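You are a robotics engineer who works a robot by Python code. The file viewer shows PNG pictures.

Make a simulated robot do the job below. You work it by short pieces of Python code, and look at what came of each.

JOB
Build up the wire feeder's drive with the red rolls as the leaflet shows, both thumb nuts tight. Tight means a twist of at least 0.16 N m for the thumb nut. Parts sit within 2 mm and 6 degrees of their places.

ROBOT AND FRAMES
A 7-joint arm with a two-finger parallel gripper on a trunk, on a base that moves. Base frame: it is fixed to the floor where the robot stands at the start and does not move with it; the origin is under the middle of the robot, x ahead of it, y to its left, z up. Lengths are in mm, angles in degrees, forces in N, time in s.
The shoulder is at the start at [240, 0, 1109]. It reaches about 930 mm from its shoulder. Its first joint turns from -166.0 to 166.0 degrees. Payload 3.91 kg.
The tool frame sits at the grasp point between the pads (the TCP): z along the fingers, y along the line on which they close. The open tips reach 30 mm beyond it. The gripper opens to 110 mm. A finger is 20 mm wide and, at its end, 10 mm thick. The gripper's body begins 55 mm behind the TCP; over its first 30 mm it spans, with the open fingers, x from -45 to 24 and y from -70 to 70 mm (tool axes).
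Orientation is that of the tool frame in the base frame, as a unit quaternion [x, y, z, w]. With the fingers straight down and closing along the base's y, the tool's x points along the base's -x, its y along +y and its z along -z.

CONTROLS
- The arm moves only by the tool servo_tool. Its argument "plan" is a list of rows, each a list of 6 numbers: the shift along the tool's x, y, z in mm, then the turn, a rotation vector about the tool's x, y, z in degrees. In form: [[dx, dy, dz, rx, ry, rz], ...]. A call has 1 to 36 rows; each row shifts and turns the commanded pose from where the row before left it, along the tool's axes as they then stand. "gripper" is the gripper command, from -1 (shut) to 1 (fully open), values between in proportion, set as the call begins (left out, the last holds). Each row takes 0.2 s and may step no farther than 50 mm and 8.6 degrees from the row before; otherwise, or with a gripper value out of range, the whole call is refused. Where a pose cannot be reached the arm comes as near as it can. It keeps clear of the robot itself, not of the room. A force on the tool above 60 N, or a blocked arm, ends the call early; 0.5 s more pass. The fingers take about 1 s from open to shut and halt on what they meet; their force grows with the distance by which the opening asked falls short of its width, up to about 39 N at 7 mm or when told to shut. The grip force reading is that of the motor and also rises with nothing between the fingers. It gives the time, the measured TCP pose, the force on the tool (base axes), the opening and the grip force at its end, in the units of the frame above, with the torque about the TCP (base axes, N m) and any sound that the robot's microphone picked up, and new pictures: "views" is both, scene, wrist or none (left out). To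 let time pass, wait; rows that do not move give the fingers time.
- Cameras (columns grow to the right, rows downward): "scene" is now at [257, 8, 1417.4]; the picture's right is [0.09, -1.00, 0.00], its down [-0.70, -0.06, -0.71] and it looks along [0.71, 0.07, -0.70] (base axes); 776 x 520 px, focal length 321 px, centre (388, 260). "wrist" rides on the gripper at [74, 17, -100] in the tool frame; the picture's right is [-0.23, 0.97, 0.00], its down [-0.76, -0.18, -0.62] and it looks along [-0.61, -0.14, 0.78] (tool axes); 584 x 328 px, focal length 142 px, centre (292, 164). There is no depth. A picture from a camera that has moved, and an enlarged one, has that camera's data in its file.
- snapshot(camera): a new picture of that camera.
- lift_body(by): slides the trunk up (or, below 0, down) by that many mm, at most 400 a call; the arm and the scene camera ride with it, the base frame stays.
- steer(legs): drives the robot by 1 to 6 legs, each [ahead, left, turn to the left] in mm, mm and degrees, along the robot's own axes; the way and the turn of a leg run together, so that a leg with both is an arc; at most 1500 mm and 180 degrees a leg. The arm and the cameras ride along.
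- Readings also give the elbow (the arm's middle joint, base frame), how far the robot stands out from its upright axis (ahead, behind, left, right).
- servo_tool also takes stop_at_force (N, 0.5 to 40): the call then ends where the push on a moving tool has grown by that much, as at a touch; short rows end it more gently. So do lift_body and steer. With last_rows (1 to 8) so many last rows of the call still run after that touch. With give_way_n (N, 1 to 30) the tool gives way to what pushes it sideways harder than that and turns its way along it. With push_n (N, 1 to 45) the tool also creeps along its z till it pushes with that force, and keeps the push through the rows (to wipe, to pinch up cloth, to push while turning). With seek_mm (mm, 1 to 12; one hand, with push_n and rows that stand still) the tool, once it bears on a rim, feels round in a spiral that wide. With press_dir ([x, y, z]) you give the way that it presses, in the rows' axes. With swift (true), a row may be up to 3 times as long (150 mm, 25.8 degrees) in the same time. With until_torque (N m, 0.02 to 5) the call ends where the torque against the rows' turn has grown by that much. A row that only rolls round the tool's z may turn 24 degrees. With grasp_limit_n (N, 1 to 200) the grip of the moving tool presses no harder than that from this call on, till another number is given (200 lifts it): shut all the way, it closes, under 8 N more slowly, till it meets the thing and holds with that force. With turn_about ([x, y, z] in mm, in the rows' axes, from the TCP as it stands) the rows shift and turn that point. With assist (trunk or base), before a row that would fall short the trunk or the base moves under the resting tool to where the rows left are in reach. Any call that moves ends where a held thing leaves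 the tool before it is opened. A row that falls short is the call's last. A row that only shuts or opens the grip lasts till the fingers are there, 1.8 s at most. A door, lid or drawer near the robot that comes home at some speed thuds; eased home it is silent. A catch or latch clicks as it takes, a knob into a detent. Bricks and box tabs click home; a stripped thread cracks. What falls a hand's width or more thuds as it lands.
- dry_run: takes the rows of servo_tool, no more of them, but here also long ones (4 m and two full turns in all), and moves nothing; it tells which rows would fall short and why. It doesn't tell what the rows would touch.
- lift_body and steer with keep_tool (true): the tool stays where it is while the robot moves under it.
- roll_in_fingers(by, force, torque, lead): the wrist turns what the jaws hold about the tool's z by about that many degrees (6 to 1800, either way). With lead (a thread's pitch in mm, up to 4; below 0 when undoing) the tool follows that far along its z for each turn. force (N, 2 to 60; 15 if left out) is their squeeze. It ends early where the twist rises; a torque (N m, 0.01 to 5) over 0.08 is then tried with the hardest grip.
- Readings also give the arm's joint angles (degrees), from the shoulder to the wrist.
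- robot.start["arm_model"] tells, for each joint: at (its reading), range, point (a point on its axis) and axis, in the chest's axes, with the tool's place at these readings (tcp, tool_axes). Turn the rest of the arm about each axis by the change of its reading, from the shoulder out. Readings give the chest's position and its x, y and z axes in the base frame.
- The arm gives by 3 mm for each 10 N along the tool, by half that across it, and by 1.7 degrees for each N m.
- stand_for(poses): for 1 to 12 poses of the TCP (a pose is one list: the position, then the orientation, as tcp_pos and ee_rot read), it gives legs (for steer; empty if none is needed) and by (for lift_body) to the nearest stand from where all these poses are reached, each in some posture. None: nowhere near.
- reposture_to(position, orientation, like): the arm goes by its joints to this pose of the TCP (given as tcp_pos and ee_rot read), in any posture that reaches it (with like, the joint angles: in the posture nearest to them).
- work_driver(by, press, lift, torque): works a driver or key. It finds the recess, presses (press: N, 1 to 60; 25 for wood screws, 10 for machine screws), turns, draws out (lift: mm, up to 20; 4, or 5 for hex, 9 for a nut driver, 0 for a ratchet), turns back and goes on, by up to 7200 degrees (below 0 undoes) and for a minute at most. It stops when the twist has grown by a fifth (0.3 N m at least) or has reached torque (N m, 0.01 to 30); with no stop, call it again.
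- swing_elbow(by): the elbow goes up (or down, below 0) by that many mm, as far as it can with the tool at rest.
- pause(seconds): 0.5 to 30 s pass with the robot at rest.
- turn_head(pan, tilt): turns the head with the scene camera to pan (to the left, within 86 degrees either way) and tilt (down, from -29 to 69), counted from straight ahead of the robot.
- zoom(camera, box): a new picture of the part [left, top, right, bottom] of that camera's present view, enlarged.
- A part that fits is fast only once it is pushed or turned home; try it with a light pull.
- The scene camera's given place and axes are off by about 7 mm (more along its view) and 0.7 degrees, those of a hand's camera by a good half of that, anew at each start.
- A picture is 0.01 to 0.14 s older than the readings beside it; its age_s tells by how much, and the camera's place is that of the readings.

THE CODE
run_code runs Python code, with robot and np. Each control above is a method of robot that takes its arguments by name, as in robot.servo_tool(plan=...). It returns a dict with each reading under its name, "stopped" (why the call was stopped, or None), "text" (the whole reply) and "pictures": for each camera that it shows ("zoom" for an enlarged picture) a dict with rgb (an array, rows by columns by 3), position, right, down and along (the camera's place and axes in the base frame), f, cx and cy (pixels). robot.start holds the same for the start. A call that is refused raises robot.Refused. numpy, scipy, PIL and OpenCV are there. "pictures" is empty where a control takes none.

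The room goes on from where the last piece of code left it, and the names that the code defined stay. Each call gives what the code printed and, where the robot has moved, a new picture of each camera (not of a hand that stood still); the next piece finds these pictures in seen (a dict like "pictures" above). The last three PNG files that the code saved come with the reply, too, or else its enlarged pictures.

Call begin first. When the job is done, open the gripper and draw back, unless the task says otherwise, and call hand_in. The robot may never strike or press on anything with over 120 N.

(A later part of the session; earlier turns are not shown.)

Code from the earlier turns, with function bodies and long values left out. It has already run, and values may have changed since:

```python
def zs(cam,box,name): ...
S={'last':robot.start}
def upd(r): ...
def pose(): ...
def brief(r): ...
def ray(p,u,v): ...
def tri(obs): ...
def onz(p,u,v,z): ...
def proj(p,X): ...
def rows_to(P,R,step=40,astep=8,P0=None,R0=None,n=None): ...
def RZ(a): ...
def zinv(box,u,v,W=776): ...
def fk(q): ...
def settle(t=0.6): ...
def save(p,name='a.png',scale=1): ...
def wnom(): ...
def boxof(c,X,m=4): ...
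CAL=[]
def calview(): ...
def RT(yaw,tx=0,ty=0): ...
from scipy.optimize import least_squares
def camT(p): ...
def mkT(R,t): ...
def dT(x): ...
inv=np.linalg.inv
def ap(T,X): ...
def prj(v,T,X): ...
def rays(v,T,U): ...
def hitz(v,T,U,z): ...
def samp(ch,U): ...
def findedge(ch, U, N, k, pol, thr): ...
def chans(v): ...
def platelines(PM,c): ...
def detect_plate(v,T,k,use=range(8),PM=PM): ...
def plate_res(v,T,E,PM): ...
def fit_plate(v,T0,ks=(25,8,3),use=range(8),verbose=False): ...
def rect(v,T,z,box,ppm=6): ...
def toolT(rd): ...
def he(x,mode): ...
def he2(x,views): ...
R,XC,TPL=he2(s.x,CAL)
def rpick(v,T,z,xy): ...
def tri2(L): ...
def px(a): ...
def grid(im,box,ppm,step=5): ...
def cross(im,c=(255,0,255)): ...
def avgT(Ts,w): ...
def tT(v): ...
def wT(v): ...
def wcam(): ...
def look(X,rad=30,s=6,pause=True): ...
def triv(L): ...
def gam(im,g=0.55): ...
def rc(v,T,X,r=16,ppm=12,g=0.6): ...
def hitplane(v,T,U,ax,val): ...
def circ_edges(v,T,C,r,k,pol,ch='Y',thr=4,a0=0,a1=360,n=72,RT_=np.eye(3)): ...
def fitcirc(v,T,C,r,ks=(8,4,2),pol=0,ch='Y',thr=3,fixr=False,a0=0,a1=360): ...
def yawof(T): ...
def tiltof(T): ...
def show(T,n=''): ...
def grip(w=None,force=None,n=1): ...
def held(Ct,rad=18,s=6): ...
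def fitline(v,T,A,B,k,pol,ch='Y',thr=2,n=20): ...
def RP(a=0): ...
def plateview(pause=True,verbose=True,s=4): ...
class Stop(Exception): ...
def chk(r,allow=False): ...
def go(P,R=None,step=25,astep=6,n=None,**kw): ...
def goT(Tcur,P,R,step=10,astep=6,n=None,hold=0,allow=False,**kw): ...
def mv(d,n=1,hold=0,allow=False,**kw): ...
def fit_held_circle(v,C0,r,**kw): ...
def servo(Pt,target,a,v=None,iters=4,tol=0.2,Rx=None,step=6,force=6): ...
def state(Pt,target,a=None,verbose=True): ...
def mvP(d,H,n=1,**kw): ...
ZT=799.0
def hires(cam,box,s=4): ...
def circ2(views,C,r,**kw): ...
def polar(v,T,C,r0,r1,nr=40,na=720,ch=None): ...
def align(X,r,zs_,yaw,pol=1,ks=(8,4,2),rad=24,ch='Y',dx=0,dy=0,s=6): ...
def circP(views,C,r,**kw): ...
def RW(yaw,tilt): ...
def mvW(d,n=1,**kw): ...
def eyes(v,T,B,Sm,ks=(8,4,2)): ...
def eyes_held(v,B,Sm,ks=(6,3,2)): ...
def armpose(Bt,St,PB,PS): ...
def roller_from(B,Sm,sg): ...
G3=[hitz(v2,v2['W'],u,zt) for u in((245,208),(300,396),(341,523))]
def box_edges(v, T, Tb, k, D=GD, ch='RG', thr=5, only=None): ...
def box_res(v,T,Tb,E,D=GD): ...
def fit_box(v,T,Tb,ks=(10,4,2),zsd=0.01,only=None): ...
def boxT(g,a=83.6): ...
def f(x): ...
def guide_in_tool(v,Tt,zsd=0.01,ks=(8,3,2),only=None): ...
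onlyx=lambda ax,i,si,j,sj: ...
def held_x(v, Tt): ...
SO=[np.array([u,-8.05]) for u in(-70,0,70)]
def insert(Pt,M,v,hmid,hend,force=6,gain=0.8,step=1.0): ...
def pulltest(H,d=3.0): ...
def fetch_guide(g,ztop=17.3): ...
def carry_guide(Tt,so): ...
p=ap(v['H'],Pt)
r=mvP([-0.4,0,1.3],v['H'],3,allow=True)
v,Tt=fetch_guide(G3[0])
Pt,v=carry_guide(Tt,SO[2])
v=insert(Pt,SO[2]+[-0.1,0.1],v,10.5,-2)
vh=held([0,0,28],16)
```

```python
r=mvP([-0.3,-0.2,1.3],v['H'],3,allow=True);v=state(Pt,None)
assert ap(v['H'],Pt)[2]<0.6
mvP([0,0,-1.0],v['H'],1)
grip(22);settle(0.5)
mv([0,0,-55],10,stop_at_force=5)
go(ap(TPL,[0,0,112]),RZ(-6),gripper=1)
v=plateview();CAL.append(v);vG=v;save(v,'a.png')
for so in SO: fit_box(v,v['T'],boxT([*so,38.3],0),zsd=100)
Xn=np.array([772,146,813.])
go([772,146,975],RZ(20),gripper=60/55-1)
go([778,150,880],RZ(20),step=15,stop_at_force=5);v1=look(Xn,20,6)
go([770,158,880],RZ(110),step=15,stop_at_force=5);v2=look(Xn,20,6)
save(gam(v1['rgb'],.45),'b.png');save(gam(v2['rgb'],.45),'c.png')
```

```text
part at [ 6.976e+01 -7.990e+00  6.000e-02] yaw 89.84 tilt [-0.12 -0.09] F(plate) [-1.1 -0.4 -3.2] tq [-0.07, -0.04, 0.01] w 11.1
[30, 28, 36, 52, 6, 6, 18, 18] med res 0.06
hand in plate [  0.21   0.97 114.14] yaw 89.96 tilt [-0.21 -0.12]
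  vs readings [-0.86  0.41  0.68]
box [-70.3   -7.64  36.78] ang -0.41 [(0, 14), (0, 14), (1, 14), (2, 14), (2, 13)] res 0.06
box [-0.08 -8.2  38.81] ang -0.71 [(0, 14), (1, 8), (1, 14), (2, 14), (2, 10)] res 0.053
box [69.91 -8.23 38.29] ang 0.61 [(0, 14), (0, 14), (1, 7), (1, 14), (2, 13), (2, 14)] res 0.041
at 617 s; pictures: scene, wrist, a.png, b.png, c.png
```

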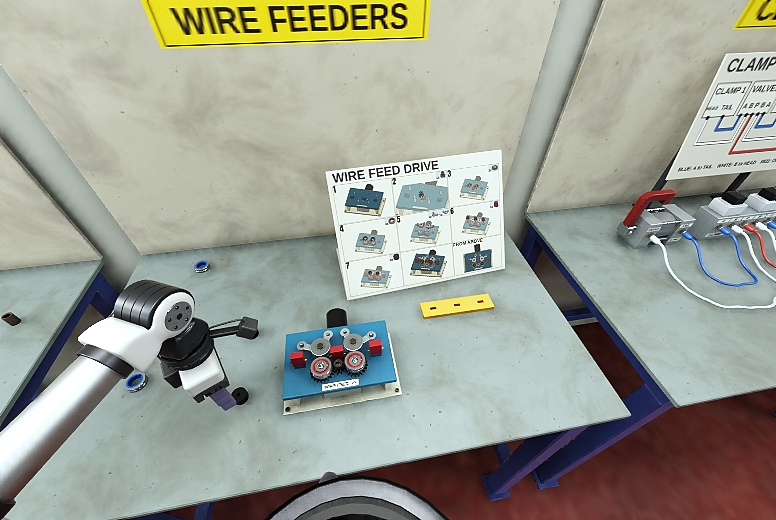

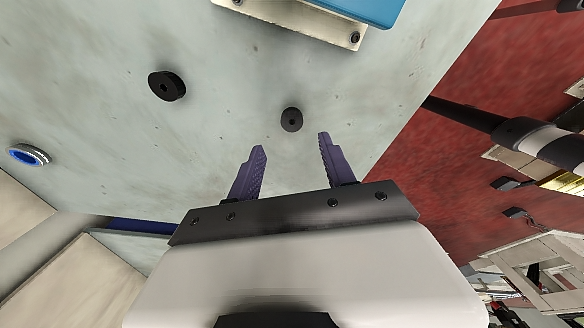

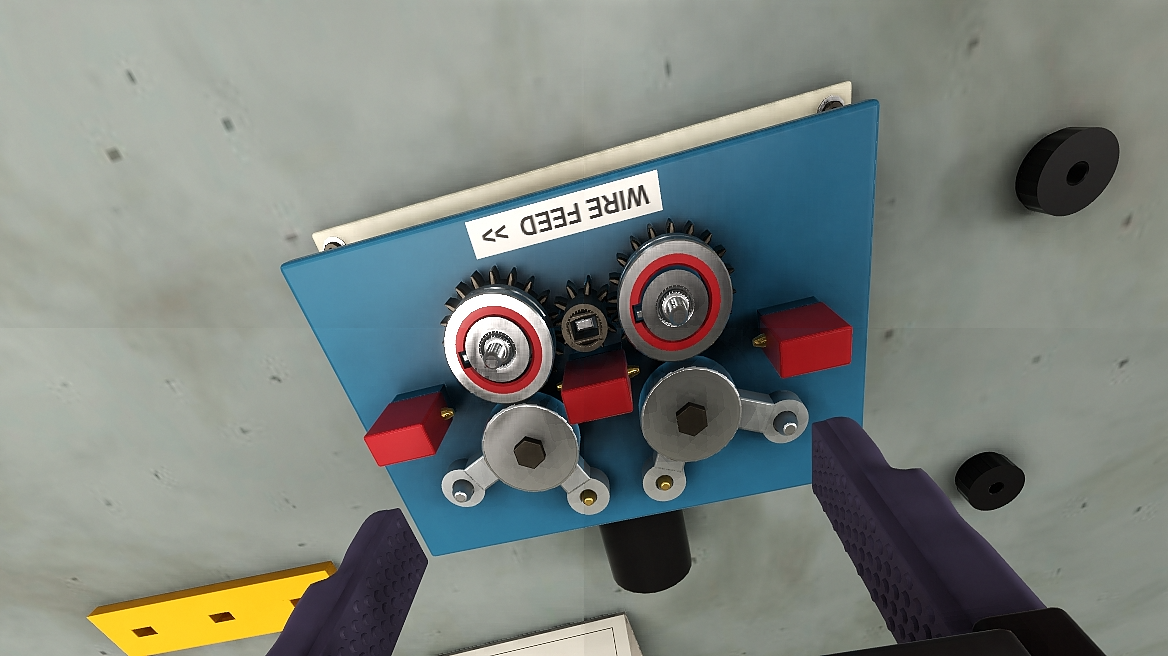

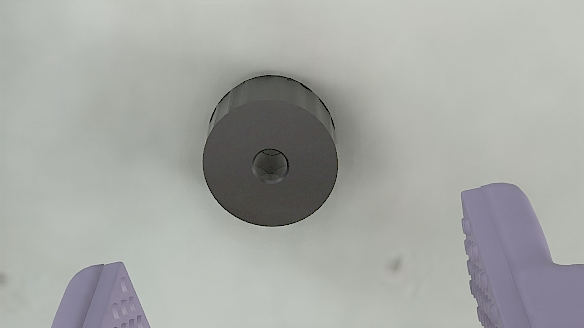

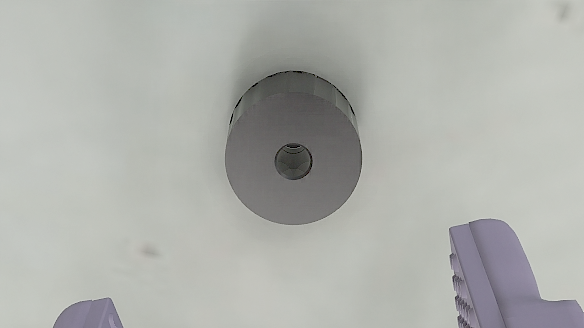

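```python
Xn,e=triv([(v1,(270,165)),(v2,(293,160))]);print(Xn,e)
def nutfit(v,T,C,r,ks=(6,3,2),fixr=False):
    o=T[:3,3];a=np.degrees(np.arctan2(C[1]-o[1],C[0]-o[0]))
    return fitcirc(v,T,C,r,ks=ks,pol=-1,a0=a-85,a1=a+85,fixr=fixr)
for v in(v1,v2): print(nutfit(v,v['W'],Xn,14))
print(circ2([v1,v2],Xn,3.9,ks=(3,2),pol=-1,thr=1))
for v in(v1,v2):
    o=v['W'][:3,3];a=np.degrees(np.arctan2(Xn[1]-o[1],Xn[0]-o[0]))+180
    print('bottom',fitcirc(v,v['W'],[Xn[0],Xn[1],ZT],14,ks=(8,4,2),pol=-1,a0=a-70,a1=a+70))
save(np.vstack([np.hstack([rc(v,v['W'],[Xn[0],Xn[1],z],20,12,.4) for v in(v1,v2)]) for z in(Xn[2],ZT)]),'a.png')
```

```text
[771.84254672 143.43676371 816.39847196] [0.07 0.07]
(array([772.19453721, 143.62652357, 816.39847196]), np.float64(13.995471364256879), 72, 0.008570107316836939)
(array([771.63693701, 143.75050122, 816.39847196]), np.float64(14.045710061991553), 72, 0.006707066161171227)
(array([771.73, 143.53, 817.18]), array([3.882, 3.892]), array([0.11, 0.11]), [(47, 0.009), (72, 0.008)])
bottom (array([773.48169655, 143.67705197, 799.        ]), np.float64(14.022247012204808), 72, 0.07207812193440333)
bottom (array([771.43895328, 145.24747178, 799.        ]), np.float64(14.341893479404032), 72, 0.03914700106739133)
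at 617 s; pictures: a.png
```

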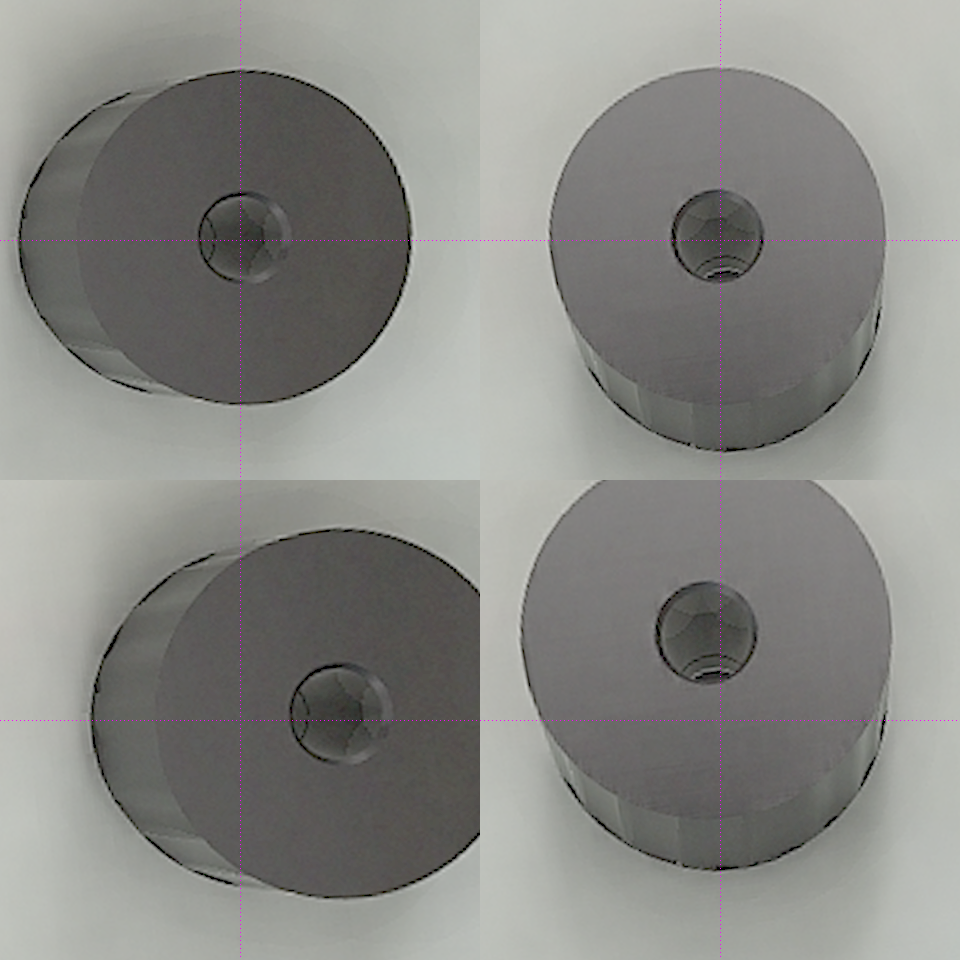

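```python
RN=13.97
def fetch_nut(Xn,yg):
    Xn=np.array(Xn,float)
    go([Xn[0],Xn[1],866],RZ(yg),step=10,gripper=40/55-1,stop_at_force=4)
    for z in(850,834.3,None):
        v=look(Xn,16);C,rr,n,e=nutfit(v,v['W'],Xn,RN,ks=(14,5,2));Ct=ap(inv(tT(v)),C);print(np.round(C,2),round(rr,3),n,round(e,3),np.round(Ct,2));Xn=C
        assert abs(rr-RN)<0.3
        if z: goT(tT(v),[C[0],C[1],z],RZ(yg),step=4,stop_at_force=4)
    o=XC[:3,3];Ct=o+(Ct-o)*RN/rr;print(np.round(Ct,2))
    if np.abs(Ct[:2]).max()>0.4 or abs(Ct[2]-17.3)>0.8: mv([Ct[0]*.8,Ct[1]*.8,Ct[2]-17.3],1,hold=1,stop_at_force=4)
    r=grip(None);brief(r)
    r=mv([0,0,-8],4)
    return held([0,0,22],14)
def nut_held(v,C0):
    C=np.array(C0,float);o=XC[:3,3]
    for i in range(2):
        C,rr,n,e=fitcirc(v,XC,C,RN,ks=(8,3,2) if i==0 else (2,),pol=-1,a0=130,a1=230,fixr=True)
    return C,n,e
vh=fetch_nut([771.8,143.5,817],100);print(nut_held(vh,[0,0,17.3]));save(gam(vh['rgb'],.45),'a.png');save(rc(vh,XC,[0,0,17.3],20,16,.4),'b.png')
```

```text
[771.41 143.42 817.  ] 13.994 72 0.008 [ 0.75  0.93 48.97]
[771.6  142.44 817.  ] 13.972 72 0.006 [-2.800e-01 -2.000e-02  3.295e+01]
[771.16 143.38 817.  ] 13.956 72 0.008 [ 1.32  0.93 16.12]
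[ 1.24  0.91 16.24]
{'stopped': None, 'time_s': 623.9, 'tcp_pos': [771.6, 142.0, 833.8], 'ee_rot': [0.765, -0.645, 0.0, 0.0], 'contact_force': [0.2, -0.1, 0.2], 'ft_torque': [0.0, -0.03, -0.02], 'width': 26.9, 'grasp_force': 39.4, 'joint angles': [-99.1, 82.2, 97.2, 127.2, 100.5, 89.1, 44.5]}
(array([ 0.41630726,  0.10332232, 17.3       ]), 72, 0.010734522456740336)
at 626 s; pictures: scene, wrist, a.png, b.png
```

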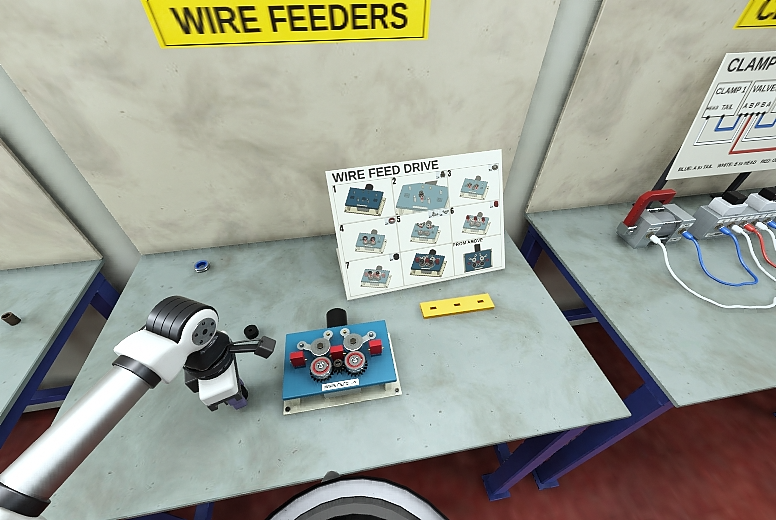

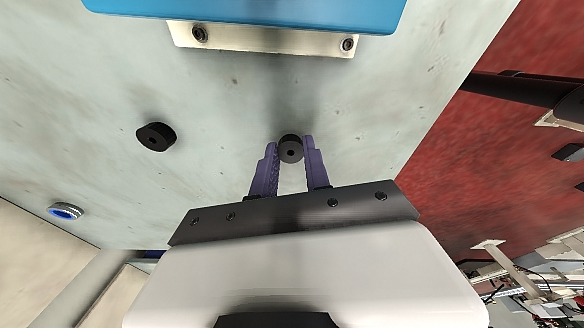

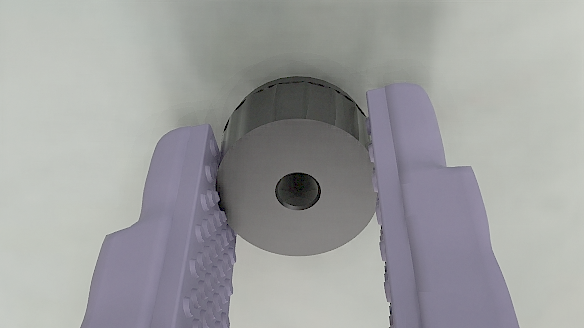

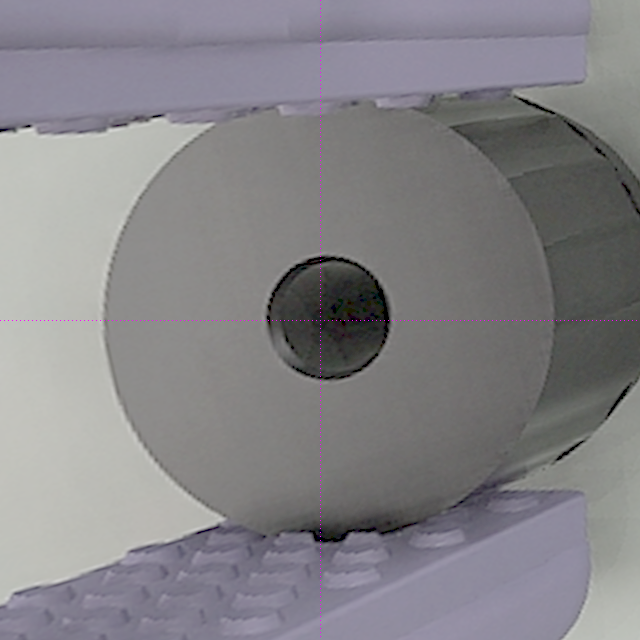

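```python
Pt=np.array([0.42,0.1,35.3]);aN=96;SR=np.array([30.35,-27.05]);SL=np.array([-30.35,-27.05])
P,_=pose()
go([P[0],P[1],968],RZ(100),step=10)
go(ap(TPL,[*SR,102]),RZ(-6.26+aN),step=15,astep=3);brief(S['last'])
vh=held([0,0,22],14);print(nut_held(vh,[0.4,0.1,17.3]))
v=plateview();CAL.append(v)
v=servo(Pt,[*SR,46],aN,v,iters=1,tol=0.7)
v=servo(Pt,[*SR,37.5],aN,v,iters=2,tol=0.5,step=2.5)
print([len(e) for e in v['E']]);save(v,'a.png')
```

```text
{'stopped': None, 'time_s': 632.0, 'tcp_pos': [742.2, -76.9, 963.6], 'ee_rot': [0.709, -0.705, -0.001, -0.001], 'contact_force': [0.3, -0.5, -0.8], 'ft_torque': [0.0, 0.0, 0.02], 'width': 26.9, 'grasp_force': 39.4, 'joint angles': [-69.1, 96.9, 78.9, 139.0, 77.1, 92.1, 11.9]}
(array([ 0.44209411,  0.08164139, 17.3       ]), 65, 0.026290698629492404)
[33, 12, 35, 35, 6, 0, 8, 14] med res 0.07
hand in plate [ 30.06 -26.37 102.06] yaw -173.51 tilt [-0.12 -0.07]
  vs readings [-0.04  0.42  0.5 ]
err [ 0.06  0.59 20.76] ang [-0.07  0.12  0.49] n 143
err [ 0.75 -0.57  0.26] ang [ 0.03  0.12 -0.01] n 130
err [ 0.75 -0.57  8.76] ang [ 0.03  0.12 -0.01] n 130
err [0.38 0.56 0.13] ang [-0.04 -0.4  -0.04] n 115
err [-0.91 -0.18 -0.97] ang [ 0.06  0.14 -0.03] n 118
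[32, 3, 33, 30, 6, 0, 4, 10]
at 638 s; pictures: scene, wrist, a.png
```

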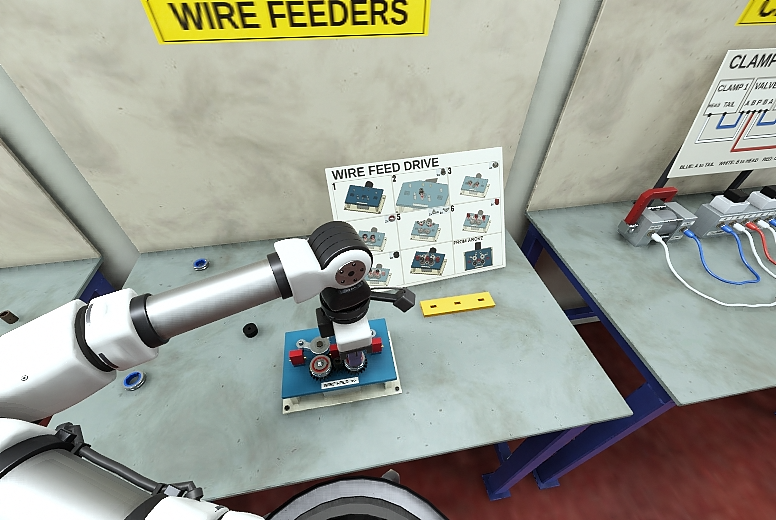

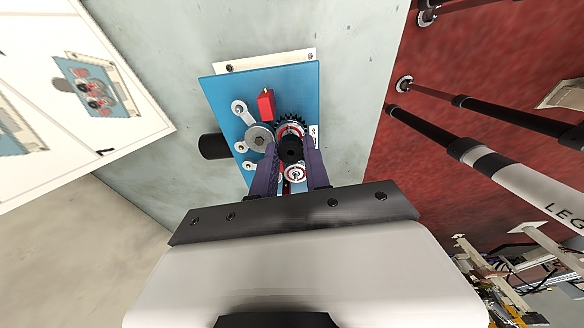

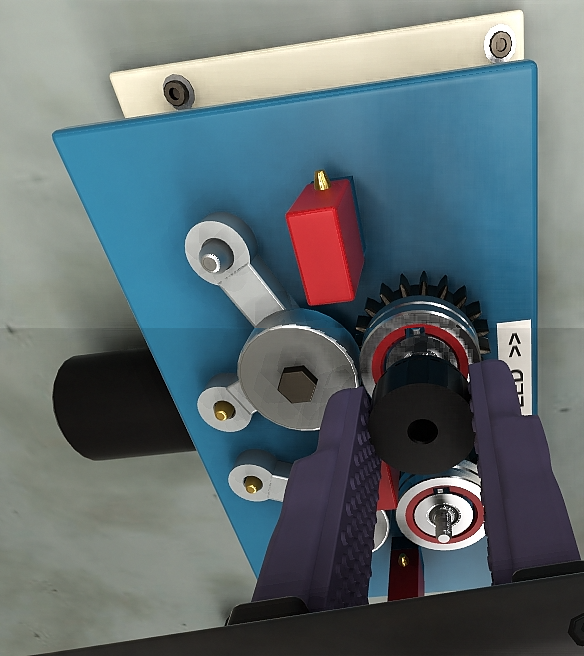

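```python
v=insert(Pt,SR,v,35.0,20,force=4,gain=0.7)
vh=held([0,0,22],14);print(nut_held(vh,[0.4,0.1,17.3]));save(gam(vh['rgb'],.45),'a.png');print(S['last']['text'])
```

```text
part at [ 29.52 -27.25  35.51] yaw -264.04 tilt [-0.13  0.03] F(plate) [ 0.1  0.3 -0. ] tq [0.02, -0.01, -0.01] w 26.9
part at [ 30.64 -26.49  35.45] yaw -264.03 tilt [-0.1   0.07] F(plate) [-0.   0.  -0.1] tq [-0.01, 0.01, -0.03] w 26.9
stopped in row 6: the force on the tool changed by as much as was asked; the commanded pose now lies on the row's line, as far along as the tool got
part at [ 30.66 -26.38  30.71] yaw -264.06 tilt [-0.07  0.04] F(plate) [-0.4 -0.1 -0.1] tq [0.0, 0.01, 0.03] w 26.9
(array([ 0.3975723 ,  0.11206261, 17.3       ]), 27, 0.05546812933125622)
time_s: 643.4
tcp_pos: [743.5, -75.9, 927.4]
ee_rot: [-0.705, 0.709, 0.001, 0.0]
contact_force: [0.1, -0.5, 0.7]
mean force: [-0.06, 0.32, -0.25]
ft_torque: [-0.02, 0.03, -0.01]
width: 26.9
grasp_force: 38.7
joint angles: [-69.0, 94.8, 85.0, 140.0, 83.2, 89.7, 12.0]
elbow: [633.6, 267.9, 1130.0]
trunk travel left (down, up): [-613.0, 69.0]
robot x, y, heading: [194.8, -0.7, -7.3]
stands out: [609.0, 340.0, 384.0, 340.0]
chest position: [336.7, -19.0, 1098.8]
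chest axes: [[0.9923, -0.1239, 0.0], [0.1239, 0.9923, 0.0], [0.0, 0.0, 1.0]]
head pan, tilt: [-10.1, 45.0]
at 643 s; pictures: scene, wrist, a.png
```

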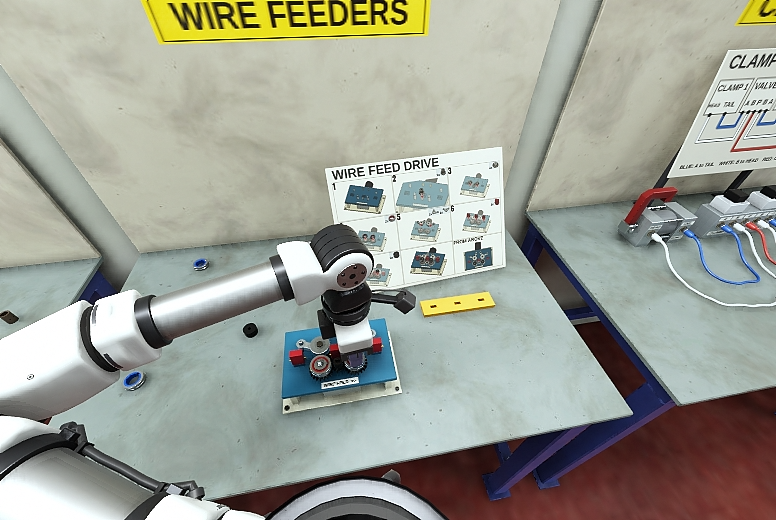

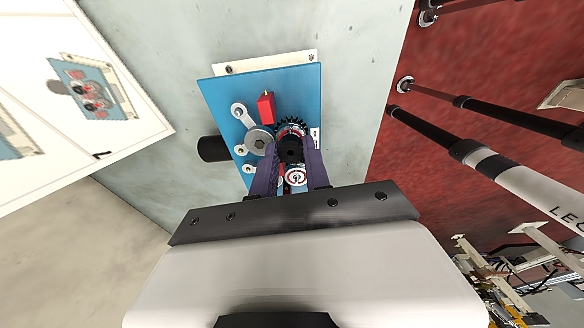

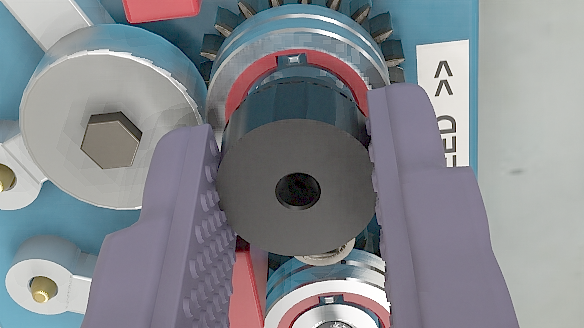

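```python
r=mvP([-0.25,-0.6,0],v['H'],1,hold=1)
v=state(Pt,None)
r=mvP([0,0,-5],v['H'],8,allow=True,stop_at_force=5);print(r['stopped'])
v=state(Pt,None);save(gam(rect(v,v['T'],40,[0,-55,60,0],10),.5),'a.png')
```

```text
part at [ 30.64 -26.32  30.71] yaw -264.09 tilt [-0.02  0.04] F(plate) [-0.2 -0.1  0.1] tq [-0.01, -0.03, 0.01] w 26.9
None
part at [ 30.47 -27.01  26.74] yaw -264.08 tilt [-0.08 -0.07] F(plate) [-1.8  0.6 -0.4] tq [0.06, -0.04, -0.01] w 26.9
at 647 s; pictures: scene, wrist, a.png
```

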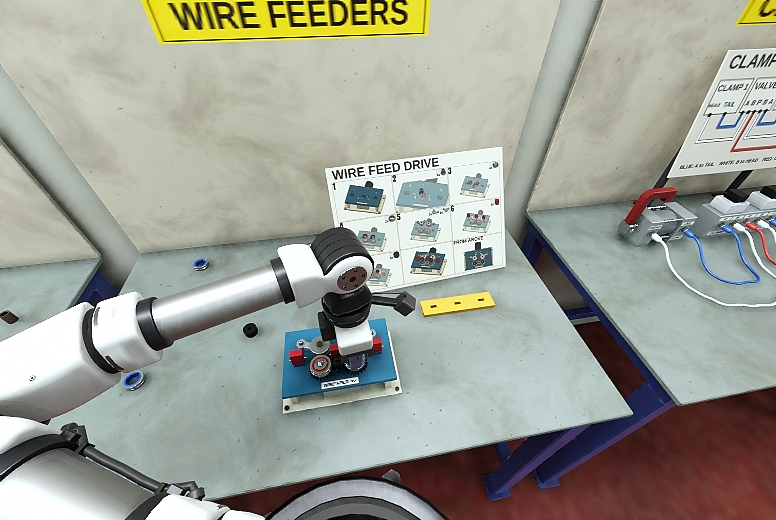

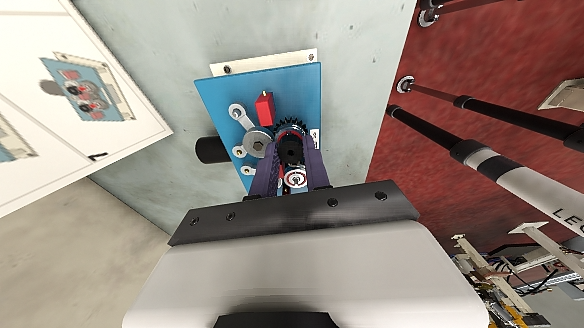

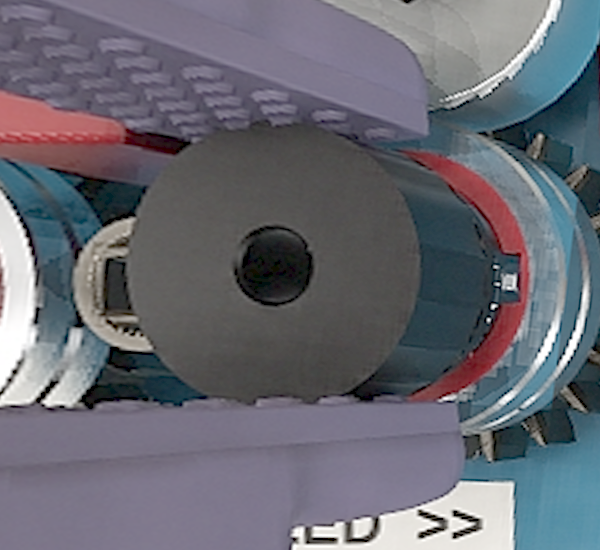

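```python
r=mvP([-0.2,0.05,-7],v['H'],10,allow=True,stop_at_force=5);print(r['text'])
v=state(Pt,None);save(gam(rect(v,v['T'],40,[0,-55,60,0],10),.5),'a.png')
```

```text
time_s: 648.3
tcp_pos: [742.7, -77.1, 921.2]
ee_rot: [-0.705, 0.709, 0.001, 0.0]
contact_force: [0.7, 0.0, 0.1]
ft_torque: [0.03, 0.0, 0.04]
width: 26.9
grasp_force: 39.3
joint angles: [-69.2, 94.5, 86.0, 140.3, 84.1, 89.3, 12.0]
elbow: [634.7, 268.4, 1128.4]
joints allow a turn about the tool's z of: [160.0, -180.0]
trunk travel left (down, up): [-613.0, 69.0]
robot x, y, heading: [194.7, -0.7, -7.3]
stands out: [608.0, 340.0, 385.0, 340.0]
chest position: [336.7, -19.0, 1098.7]
chest axes: [[0.9923, -0.124, 0.0], [0.124, 0.9923, 0.0], [0.0, 0.0, 1.0]]
head pan, tilt: [-10.1, 45.0]
stopped in row 5: the force on the tool changed by as much as was asked; the commanded pose now lies on the row's line, as far along as the tool got
part at [ 30.06 -26.97  25.36] yaw -264.08 tilt [-0.03  0.  ] F(plate) [-0.1  0.1  0. ] tq [0.02, 0.01, 0.02] w 26.9
at 649 s; pictures: scene, wrist, a.png
```

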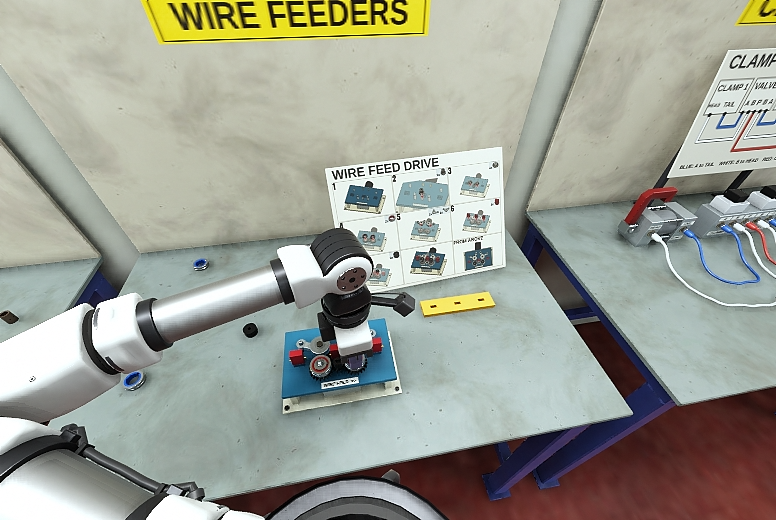

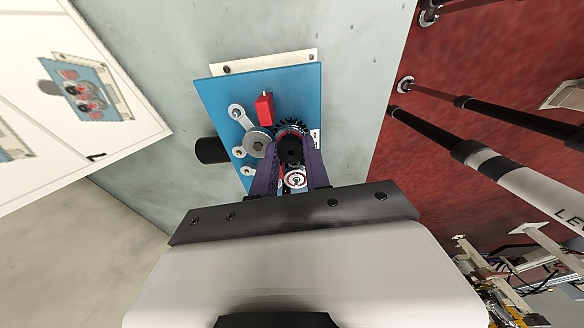

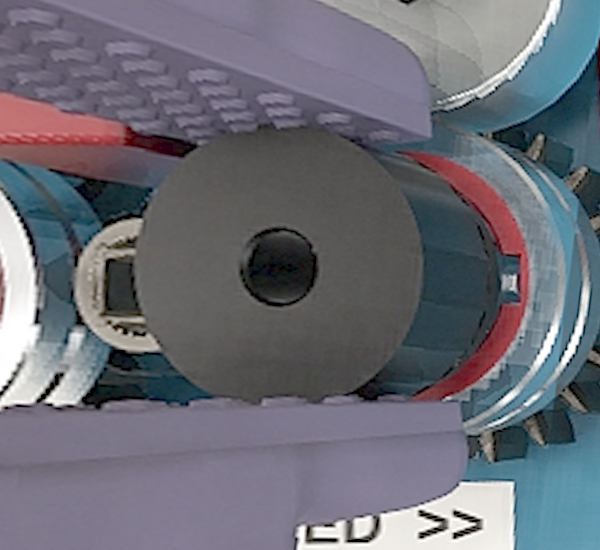

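```python
r=upd(robot.servo_tool(plan=[[0,0,0,0,0,0]]*2+[[0,0,0,0,0,8]]*11,push_n=4,until_torque=0.14));print(r['text'])
v=state(Pt,None);print([len(e) for e in v['E']]);save(v,'a.png')
```

```text
time_s: 651.9
tcp_pos: [743.3, -75.8, 922.0]
ee_rot: [-0.014, 1.0, 0.0, 0.002]
contact_force: [2.0, -2.2, 5.0]
ft_torque: [0.06, 0.07, 0.03]
width: 26.9
grasp_force: 39.1
joint angles: [-69.0, 91.9, 85.1, 140.3, 85.3, 91.6, 99.8]
elbow: [637.2, 267.8, 1113.3]
joints allow a turn about the tool's z of: [70.0, -270.0]
trunk travel left (down, up): [-613.0, 69.0]
robot x, y, heading: [194.7, -0.7, -7.3]
stands out: [597.0, 340.0, 383.0, 340.0]
chest position: [336.6, -19.1, 1098.8]
chest axes: [[0.9923, -0.1239, 0.0001], [0.1239, 0.9923, 0.0001], [-0.0001, -0.0001, 1.0]]
head pan, tilt: [-10.1, 45.0]
part at [ 30.34 -26.78  25.19] yaw 7.88 tilt [-0.15  0.33] F(plate) [1.  2.5 5.2] tq [0.1, 0.05, 0.0] w 26.9
[27, 27, 32, 28, 6, 6, 18, 18]
at 652 s; pictures: scene, wrist, a.png
```

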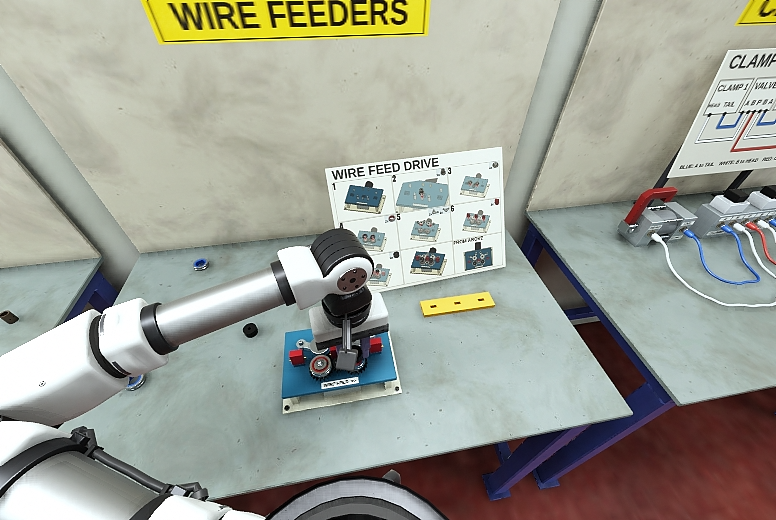

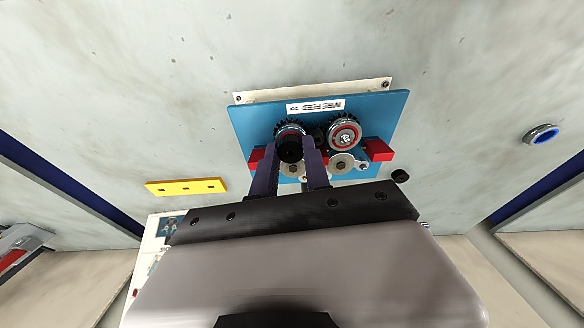

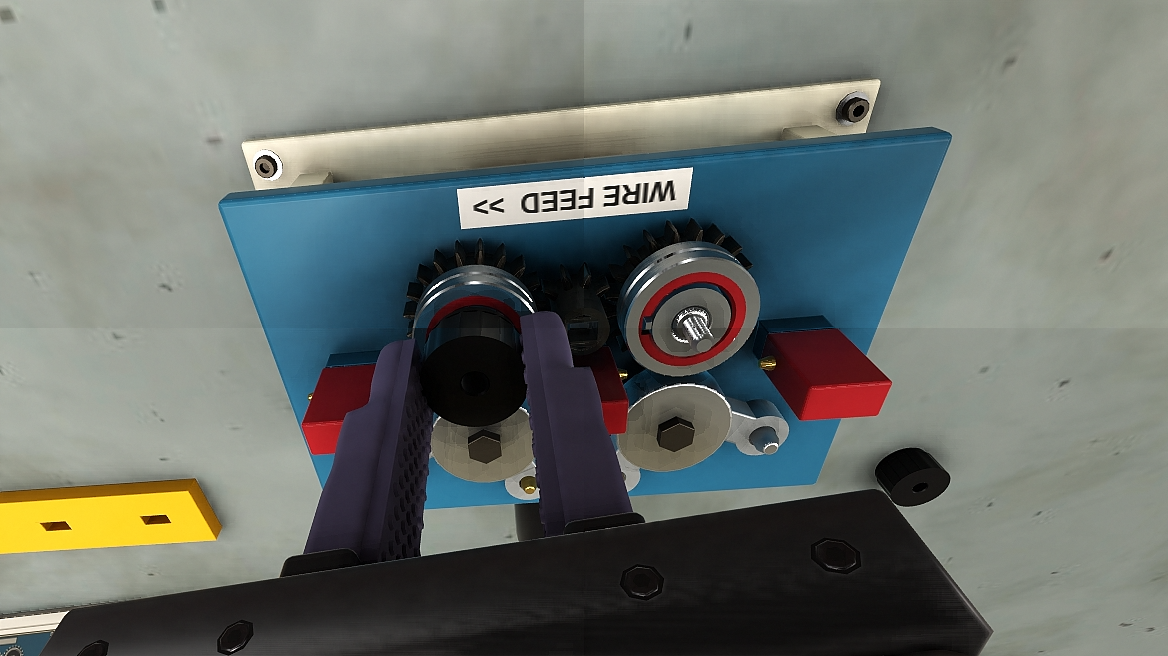

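```python
def nut_height(v,Sxy,h0):
    # height of the nut's top, given that it sits on the stud's axis
    T=v['T'];o=T[:3,3];h=h0
    for i in range(2):
        a=np.degrees(np.arctan2(Sxy[1]-o[1],Sxy[0]-o[0]));C=np.array([*Sxy,h])
        Q=circ_edges(v,T,C,RN,4 if i==0 else 2,0,'Y',2,a-55,a+55,50)
        s=least_squares(lambda x:np.linalg.norm(hitz(v,T,Q,x[0])[:,:2]-Sxy,axis=1)-RN,[h],loss='cauchy',f_scale=.1);h=s.x[0]
    return h,len(Q)
def back(Sxy,a0,htop,H):
    # unload, open, swing back to a0 and centre on the stud
    F=S['last'].get('mean force',S['last']['contact_force'])[2]
    if F>1.5: mv([0,0,-min(F,7)*0.3],1)
    grip(33);v=plateview(verbose=False);H=v['H']
    ht=nut_height(v,Sxy,htop)
    goal=np.array([*Sxy,ht[0]+17.3])
    goT(H,goal,RP(a0),n=12,hold=1,stop_at_force=5)
    v=plateview(verbose=False);e=v['H'][:3,3]-goal
    if np.abs(e[:2]).max()>0.6 or abs(e[2])>1.2:
        mvP(-0.8*e,v['H'],1,hold=1,stop_at_force=5);v=plateview(verbose=False);e=v['H'][:3,3]-goal
    print('nut top',np.round(ht,2),'hand err',np.round(e,2),'a',round((yawof(v['H'])-90)%360,1),'tilt',tiltof(v['H']))
    return v,ht[0]
def stroke(deg=88,n=11,tq=0.12,push=3):
    r=upd(robot.servo_tool(plan=[[0]*6]*2+[[0,0,0,0,0,deg/n]]*n,push_n=push,until_torque=tq))
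    extra=[l for l in r['text'].split('\n') if not any(l.startswith(k) for k in('time_s','tcp_pos','ee_rot','contact_force','ft_torque','width','grasp_force','joint','elbow','trunk','robot x','stands','chest','head','mean'))]
    print('  stroke',r['contact_force'],r['ft_torque'],'w',r['width'],'j7',r['joint angles'][6],extra)
    return r
htop=43.2
for i in range(2):
    v,htop=back(SR,96,htop,v['H'])
    r=grip(None);r=stroke()
    if r['stopped']: break
v=state(Pt,None);save(gam(rect(v,v['T'],40,[0,-55,60,0],10),.5),'a.png')
```

```text
nut top [43.43 50.  ] hand err [0.56 0.71 0.07] a 95.8 tilt [-0.05 -0.31]
  stroke [-2.6, 0.6, 2.4] [-0.02, -0.03, 0.07] w 26.7 j7 99.8 []
nut top [43.18 50.  ] hand err [-0.37  0.59 -0.37] a 95.9 tilt [0.3  0.03]
  stroke [-0.8, 0.0, 2.8] [0.02, -0.03, 0.01] w 26.8 j7 99.8 []
part at [ 30.45 -27.4   24.66] yaw 8.16 tilt [-0.01 -0.18] F(plate) [ 0.2 -0.   2.5] tq [0.06, -0.01, 0.02] w 26.8
at 674 s; pictures: scene, wrist, a.png
```

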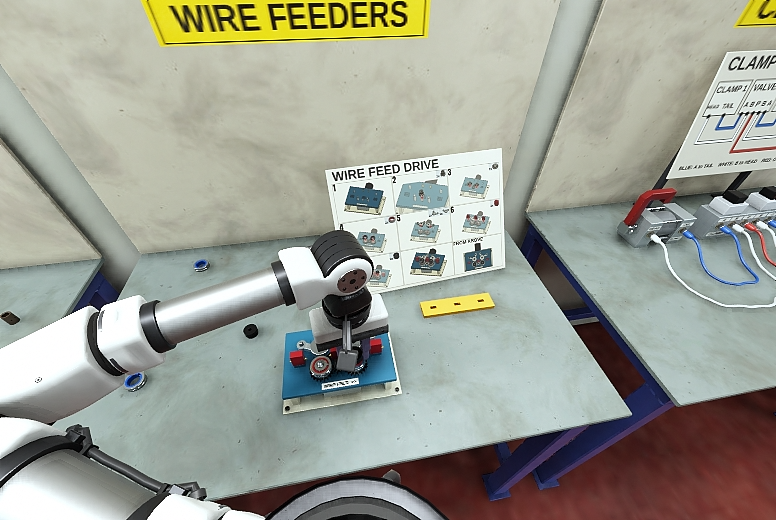

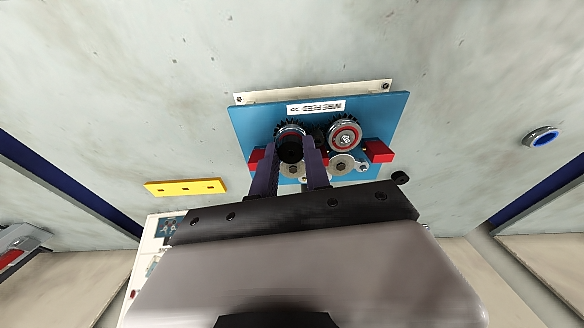

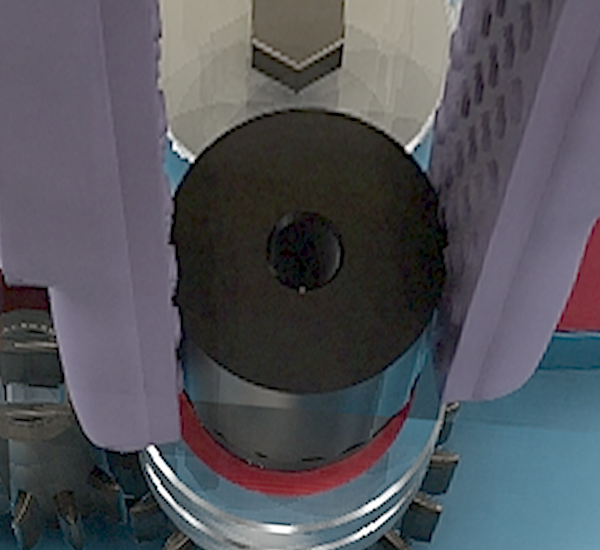

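```python
for i in range(6):
    v,htop=back(SR,96,htop,v['H'])
    r=grip(None);r=stroke()
    if r['stopped']: break
v=state(Pt,None);save(gam(rect(v,v['T'],40,[0,-55,60,0],10),.5),'a.png')
```

```text
nut top [42.92 50.  ] hand err [ 0.41  0.39 -0.15] a 95.7 tilt [ 0.23 -0.31]
  stroke [0.3, 0.1, 2.0] [0.01, 0.01, 0.02] w 26.6 j7 99.7 []
nut top [42.68 50.  ] hand err [-0.42 -0.43 -0.8 ] a 96.1 tilt [ 0.23 -0.03]
  stroke [3.1, -1.3, 2.8] [0.06, 0.08, 0.03] w 26.7 j7 100.0 []
nut top [42.47 50.  ] hand err [-0.56 -0.21  0.66] a 95.9 tilt [-0.02 -0.18]
  stroke [4.3, -1.6, 2.8] [0.06, 0.01, -0.02] w 26.4 j7 99.8 []
nut top [42.2 50. ] hand err [ 0.15 -0.16  0.54] a 95.8 tilt [ 0.24 -0.34]
  stroke [4.1, -1.2, 2.7] [0.05, -0.01, 0.06] w 26.5 j7 100.5 []
nut top [41.96 50.  ] hand err [-0.14  0.98 -0.5 ] a 95.9 tilt [-0.06 -0.16]
  stroke [-0.5, -0.1, 2.2] [0.05, -0.02, 0.0] w 26.1 j7 100.4 []
nut top [41.71 50.  ] hand err [ 0.14 -0.74 -0.77] a 96.3 tilt [ 0.09 -0.03]
  stroke [3.0, -0.8, 2.1] [0.01, 0.02, -0.01] w 26.2 j7 100.0 []
part at [ 30.46 -27.51  22.86] yaw 8.32 tilt [-0.02  0.16] F(plate) [0.9 3.3 2.7] tq [0.04, 0.06, 0.0] w 26.2
at 736 s; pictures: scene, wrist, a.png
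```

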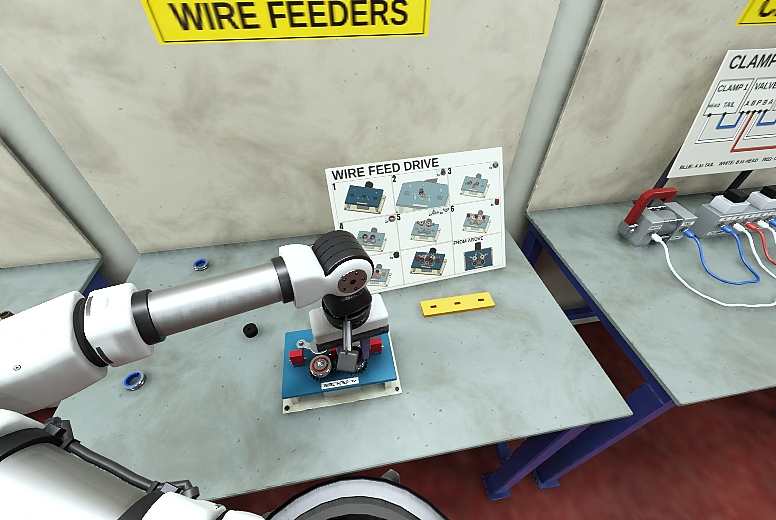

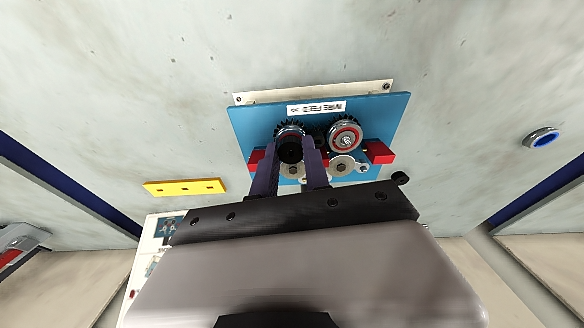

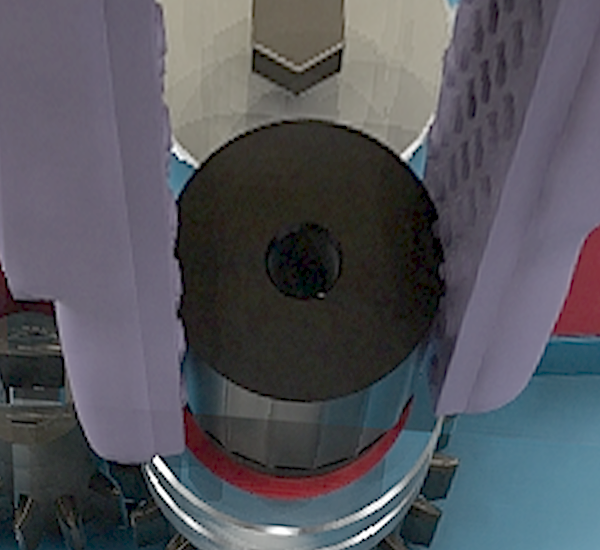

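```python
for i in range(6):
    v,htop=back(SR,96,htop,v['H'])
    r=grip(None);r=stroke(85,34,0.12)
    if r['stopped']: break
print(r['text'])
tq=[settle(0.5)['ft_torque'][2] for _ in range(4)];print(tq)
v=state(Pt,None);save(gam(rect(v,v['T'],40,[0,-55,60,0],10),.5),'a.png')
```

```text
nut top [41.49 50.  ] hand err [-0.43 -0.01  0.15] a 95.8 tilt [ 0.24 -0.41]
  stroke [2.8, -0.7, 2.5] [0.17, -0.24, 0.04] w 26.2 j7 97.8 []
nut top [41.24 50.  ] hand err [-0.22  0.57 -0.52] a 95.9 tilt [ 0.1  -0.29]
  stroke [-0.3, -0.3, 2.8] [0.04, 0.03, -0.01] w 26.1 j7 97.6 []
nut top [40.99 50.  ] hand err [-0.14  0.55 -0.18] a 96.0 tilt [ 0.18 -0.51]
  stroke [2.3, -1.3, 1.9] [0.01, 0.07, 0.0] w 26.6 j7 97.5 []
nut top [40.75 50.  ] hand err [-0.15  0.66 -0.01] a 95.9 tilt [ 0.1  -0.16]
  stroke [-0.2, -0.3, 2.7] [0.01, 0.05, 0.06] w 26.7 j7 97.9 []
nut top [40.52 50.  ] hand err [ 0.07  0.18 -0.27] a 95.7 tilt [ 0.3  -0.45]
  stroke [0.5, -0.9, 3.1] [-0.06, 0.0, 0.02] w 26.4 j7 97.9 []
nut top [40.28 50.  ] hand err [-0.99 -0.05 -0.44] a 96.2 tilt [0.23 0.09]
  stroke [2.2, -1.7, 1.9] [0.26, -0.06, 0.04] w 26.1 j7 97.8 []
time_s: 822.8
tcp_pos: [744.7, -77.8, 917.9]
ee_rot: [-0.044, 0.999, -0.001, -0.001]
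contact_force: [2.2, -1.7, 1.9]
ft_torque: [0.26, -0.06, 0.04]
width: 26.1
grasp_force: 39.1
joint angles: [-69.4, 102.3, 89.6, 140.1, 81.7, 80.8, 97.8]
elbow: [631.5, 264.4, 1173.4]
joints allow a turn about the tool's z of: [70.0, -270.0]
trunk travel left (down, up): [-614.0, 69.0]
robot x, y, heading: [194.8, -0.7, -7.3]
stands out: [598.0, 340.0, 384.0, 340.0]
chest position: [337.0, -18.8, 1099.5]
chest axes: [[0.9923, -0.1239, -0.0001], [0.1239, 0.9923, 0.0002], [0.0001, -0.0002, 1.0]]
head pan, tilt: [-10.1, 45.0]
[-0.04, 0.0, -0.02, -0.05]
part at [ 30.3  -26.61  21.63] yaw 11.09 tilt [ 0.01 -0.07] F(plate) [1.8 3.8 2.8] tq [0.23, 0.06, -0.03] w 26.1
at 825 s; pictures: scene, wrist, a.png
```

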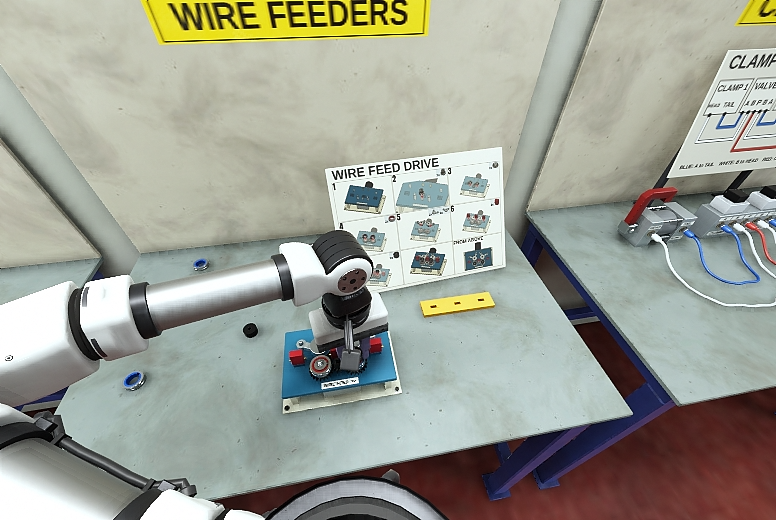

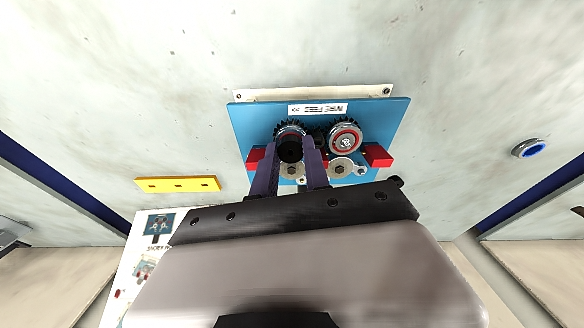

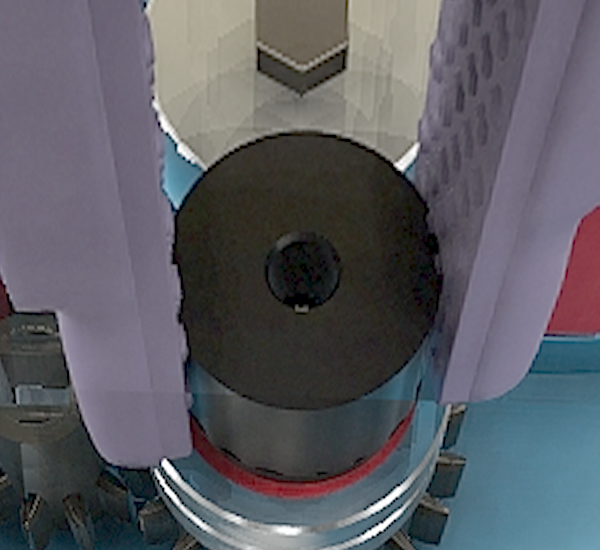

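```python
for i in range(3):
    v,htop=back(SR,96,htop,v['H'])
    r=grip(None);r=stroke(85,34,0.12)
    if r['stopped']: break
print(r['text'])
tq=[settle(0.5)['ft_torque'][2] for _ in range(4)];print(tq)
v=state(Pt,None);save(gam(rect(v,v['T'],40,[0,-55,60,0],10),.5),'a.png')
```

```text
nut top [40.05 50.  ] hand err [-0.19  0.12 -0.01] a 95.9 tilt [0.43 0.54]
  stroke [-0.2, 0.2, 2.5] [0.01, 0.01, -0.01] w 26.4 j7 98.0 []
nut top [39.82 50.  ] hand err [0.45 0.35 0.63] a 96.1 tilt [-0.15 -0.04]
  stroke [-0.1, -0.3, 0.7] [-0.01, 0.01, -0.11] w 26.3 j7 49.2 ['stopped in row 17: the torque grew by the amount asked; the commanded pose is now the measured one']
time_s: 852.1
tcp_pos: [743.3, -76.7, 918.4]
ee_rot: [-0.452, 0.892, -0.002, 0.003]
contact_force: [-0.1, -0.3, 0.7]
ft_torque: [-0.01, 0.01, -0.11]
width: 26.3
grasp_force: 39.2
joint angles: [-69.5, 106.1, 90.9, 140.5, 80.5, 77.0, 49.2]
elbow: [627.5, 256.2, 1199.9]
joints allow a turn about the tool's z of: [120.0, -220.0]
trunk travel left (down, up): [-614.0, 69.0]
robot x, y, heading: [194.8, -0.7, -7.3]
stands out: [610.0, 340.0, 381.0, 340.0]
chest position: [337.0, -18.6, 1099.5]
chest axes: [[0.9923, -0.124, 0.0], [0.124, 0.9923, 0.0], [0.0, 0.0, 1.0]]
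head pan, tilt: [-10.1, 45.0]
stopped in row 17: the torque grew by the amount asked; the commanded pose is now the measured one
[-0.1, -0.14, -0.11, -0.14]
part at [ 30.77 -27.18  21.82] yaw 60.13 tilt [-0.06  0.43] F(plate) [-0.6  0.1 -0.2] tq [0.0, 0.01, -0.12] w 26.3
at 855 s; pictures: scene, wrist, a.png
```

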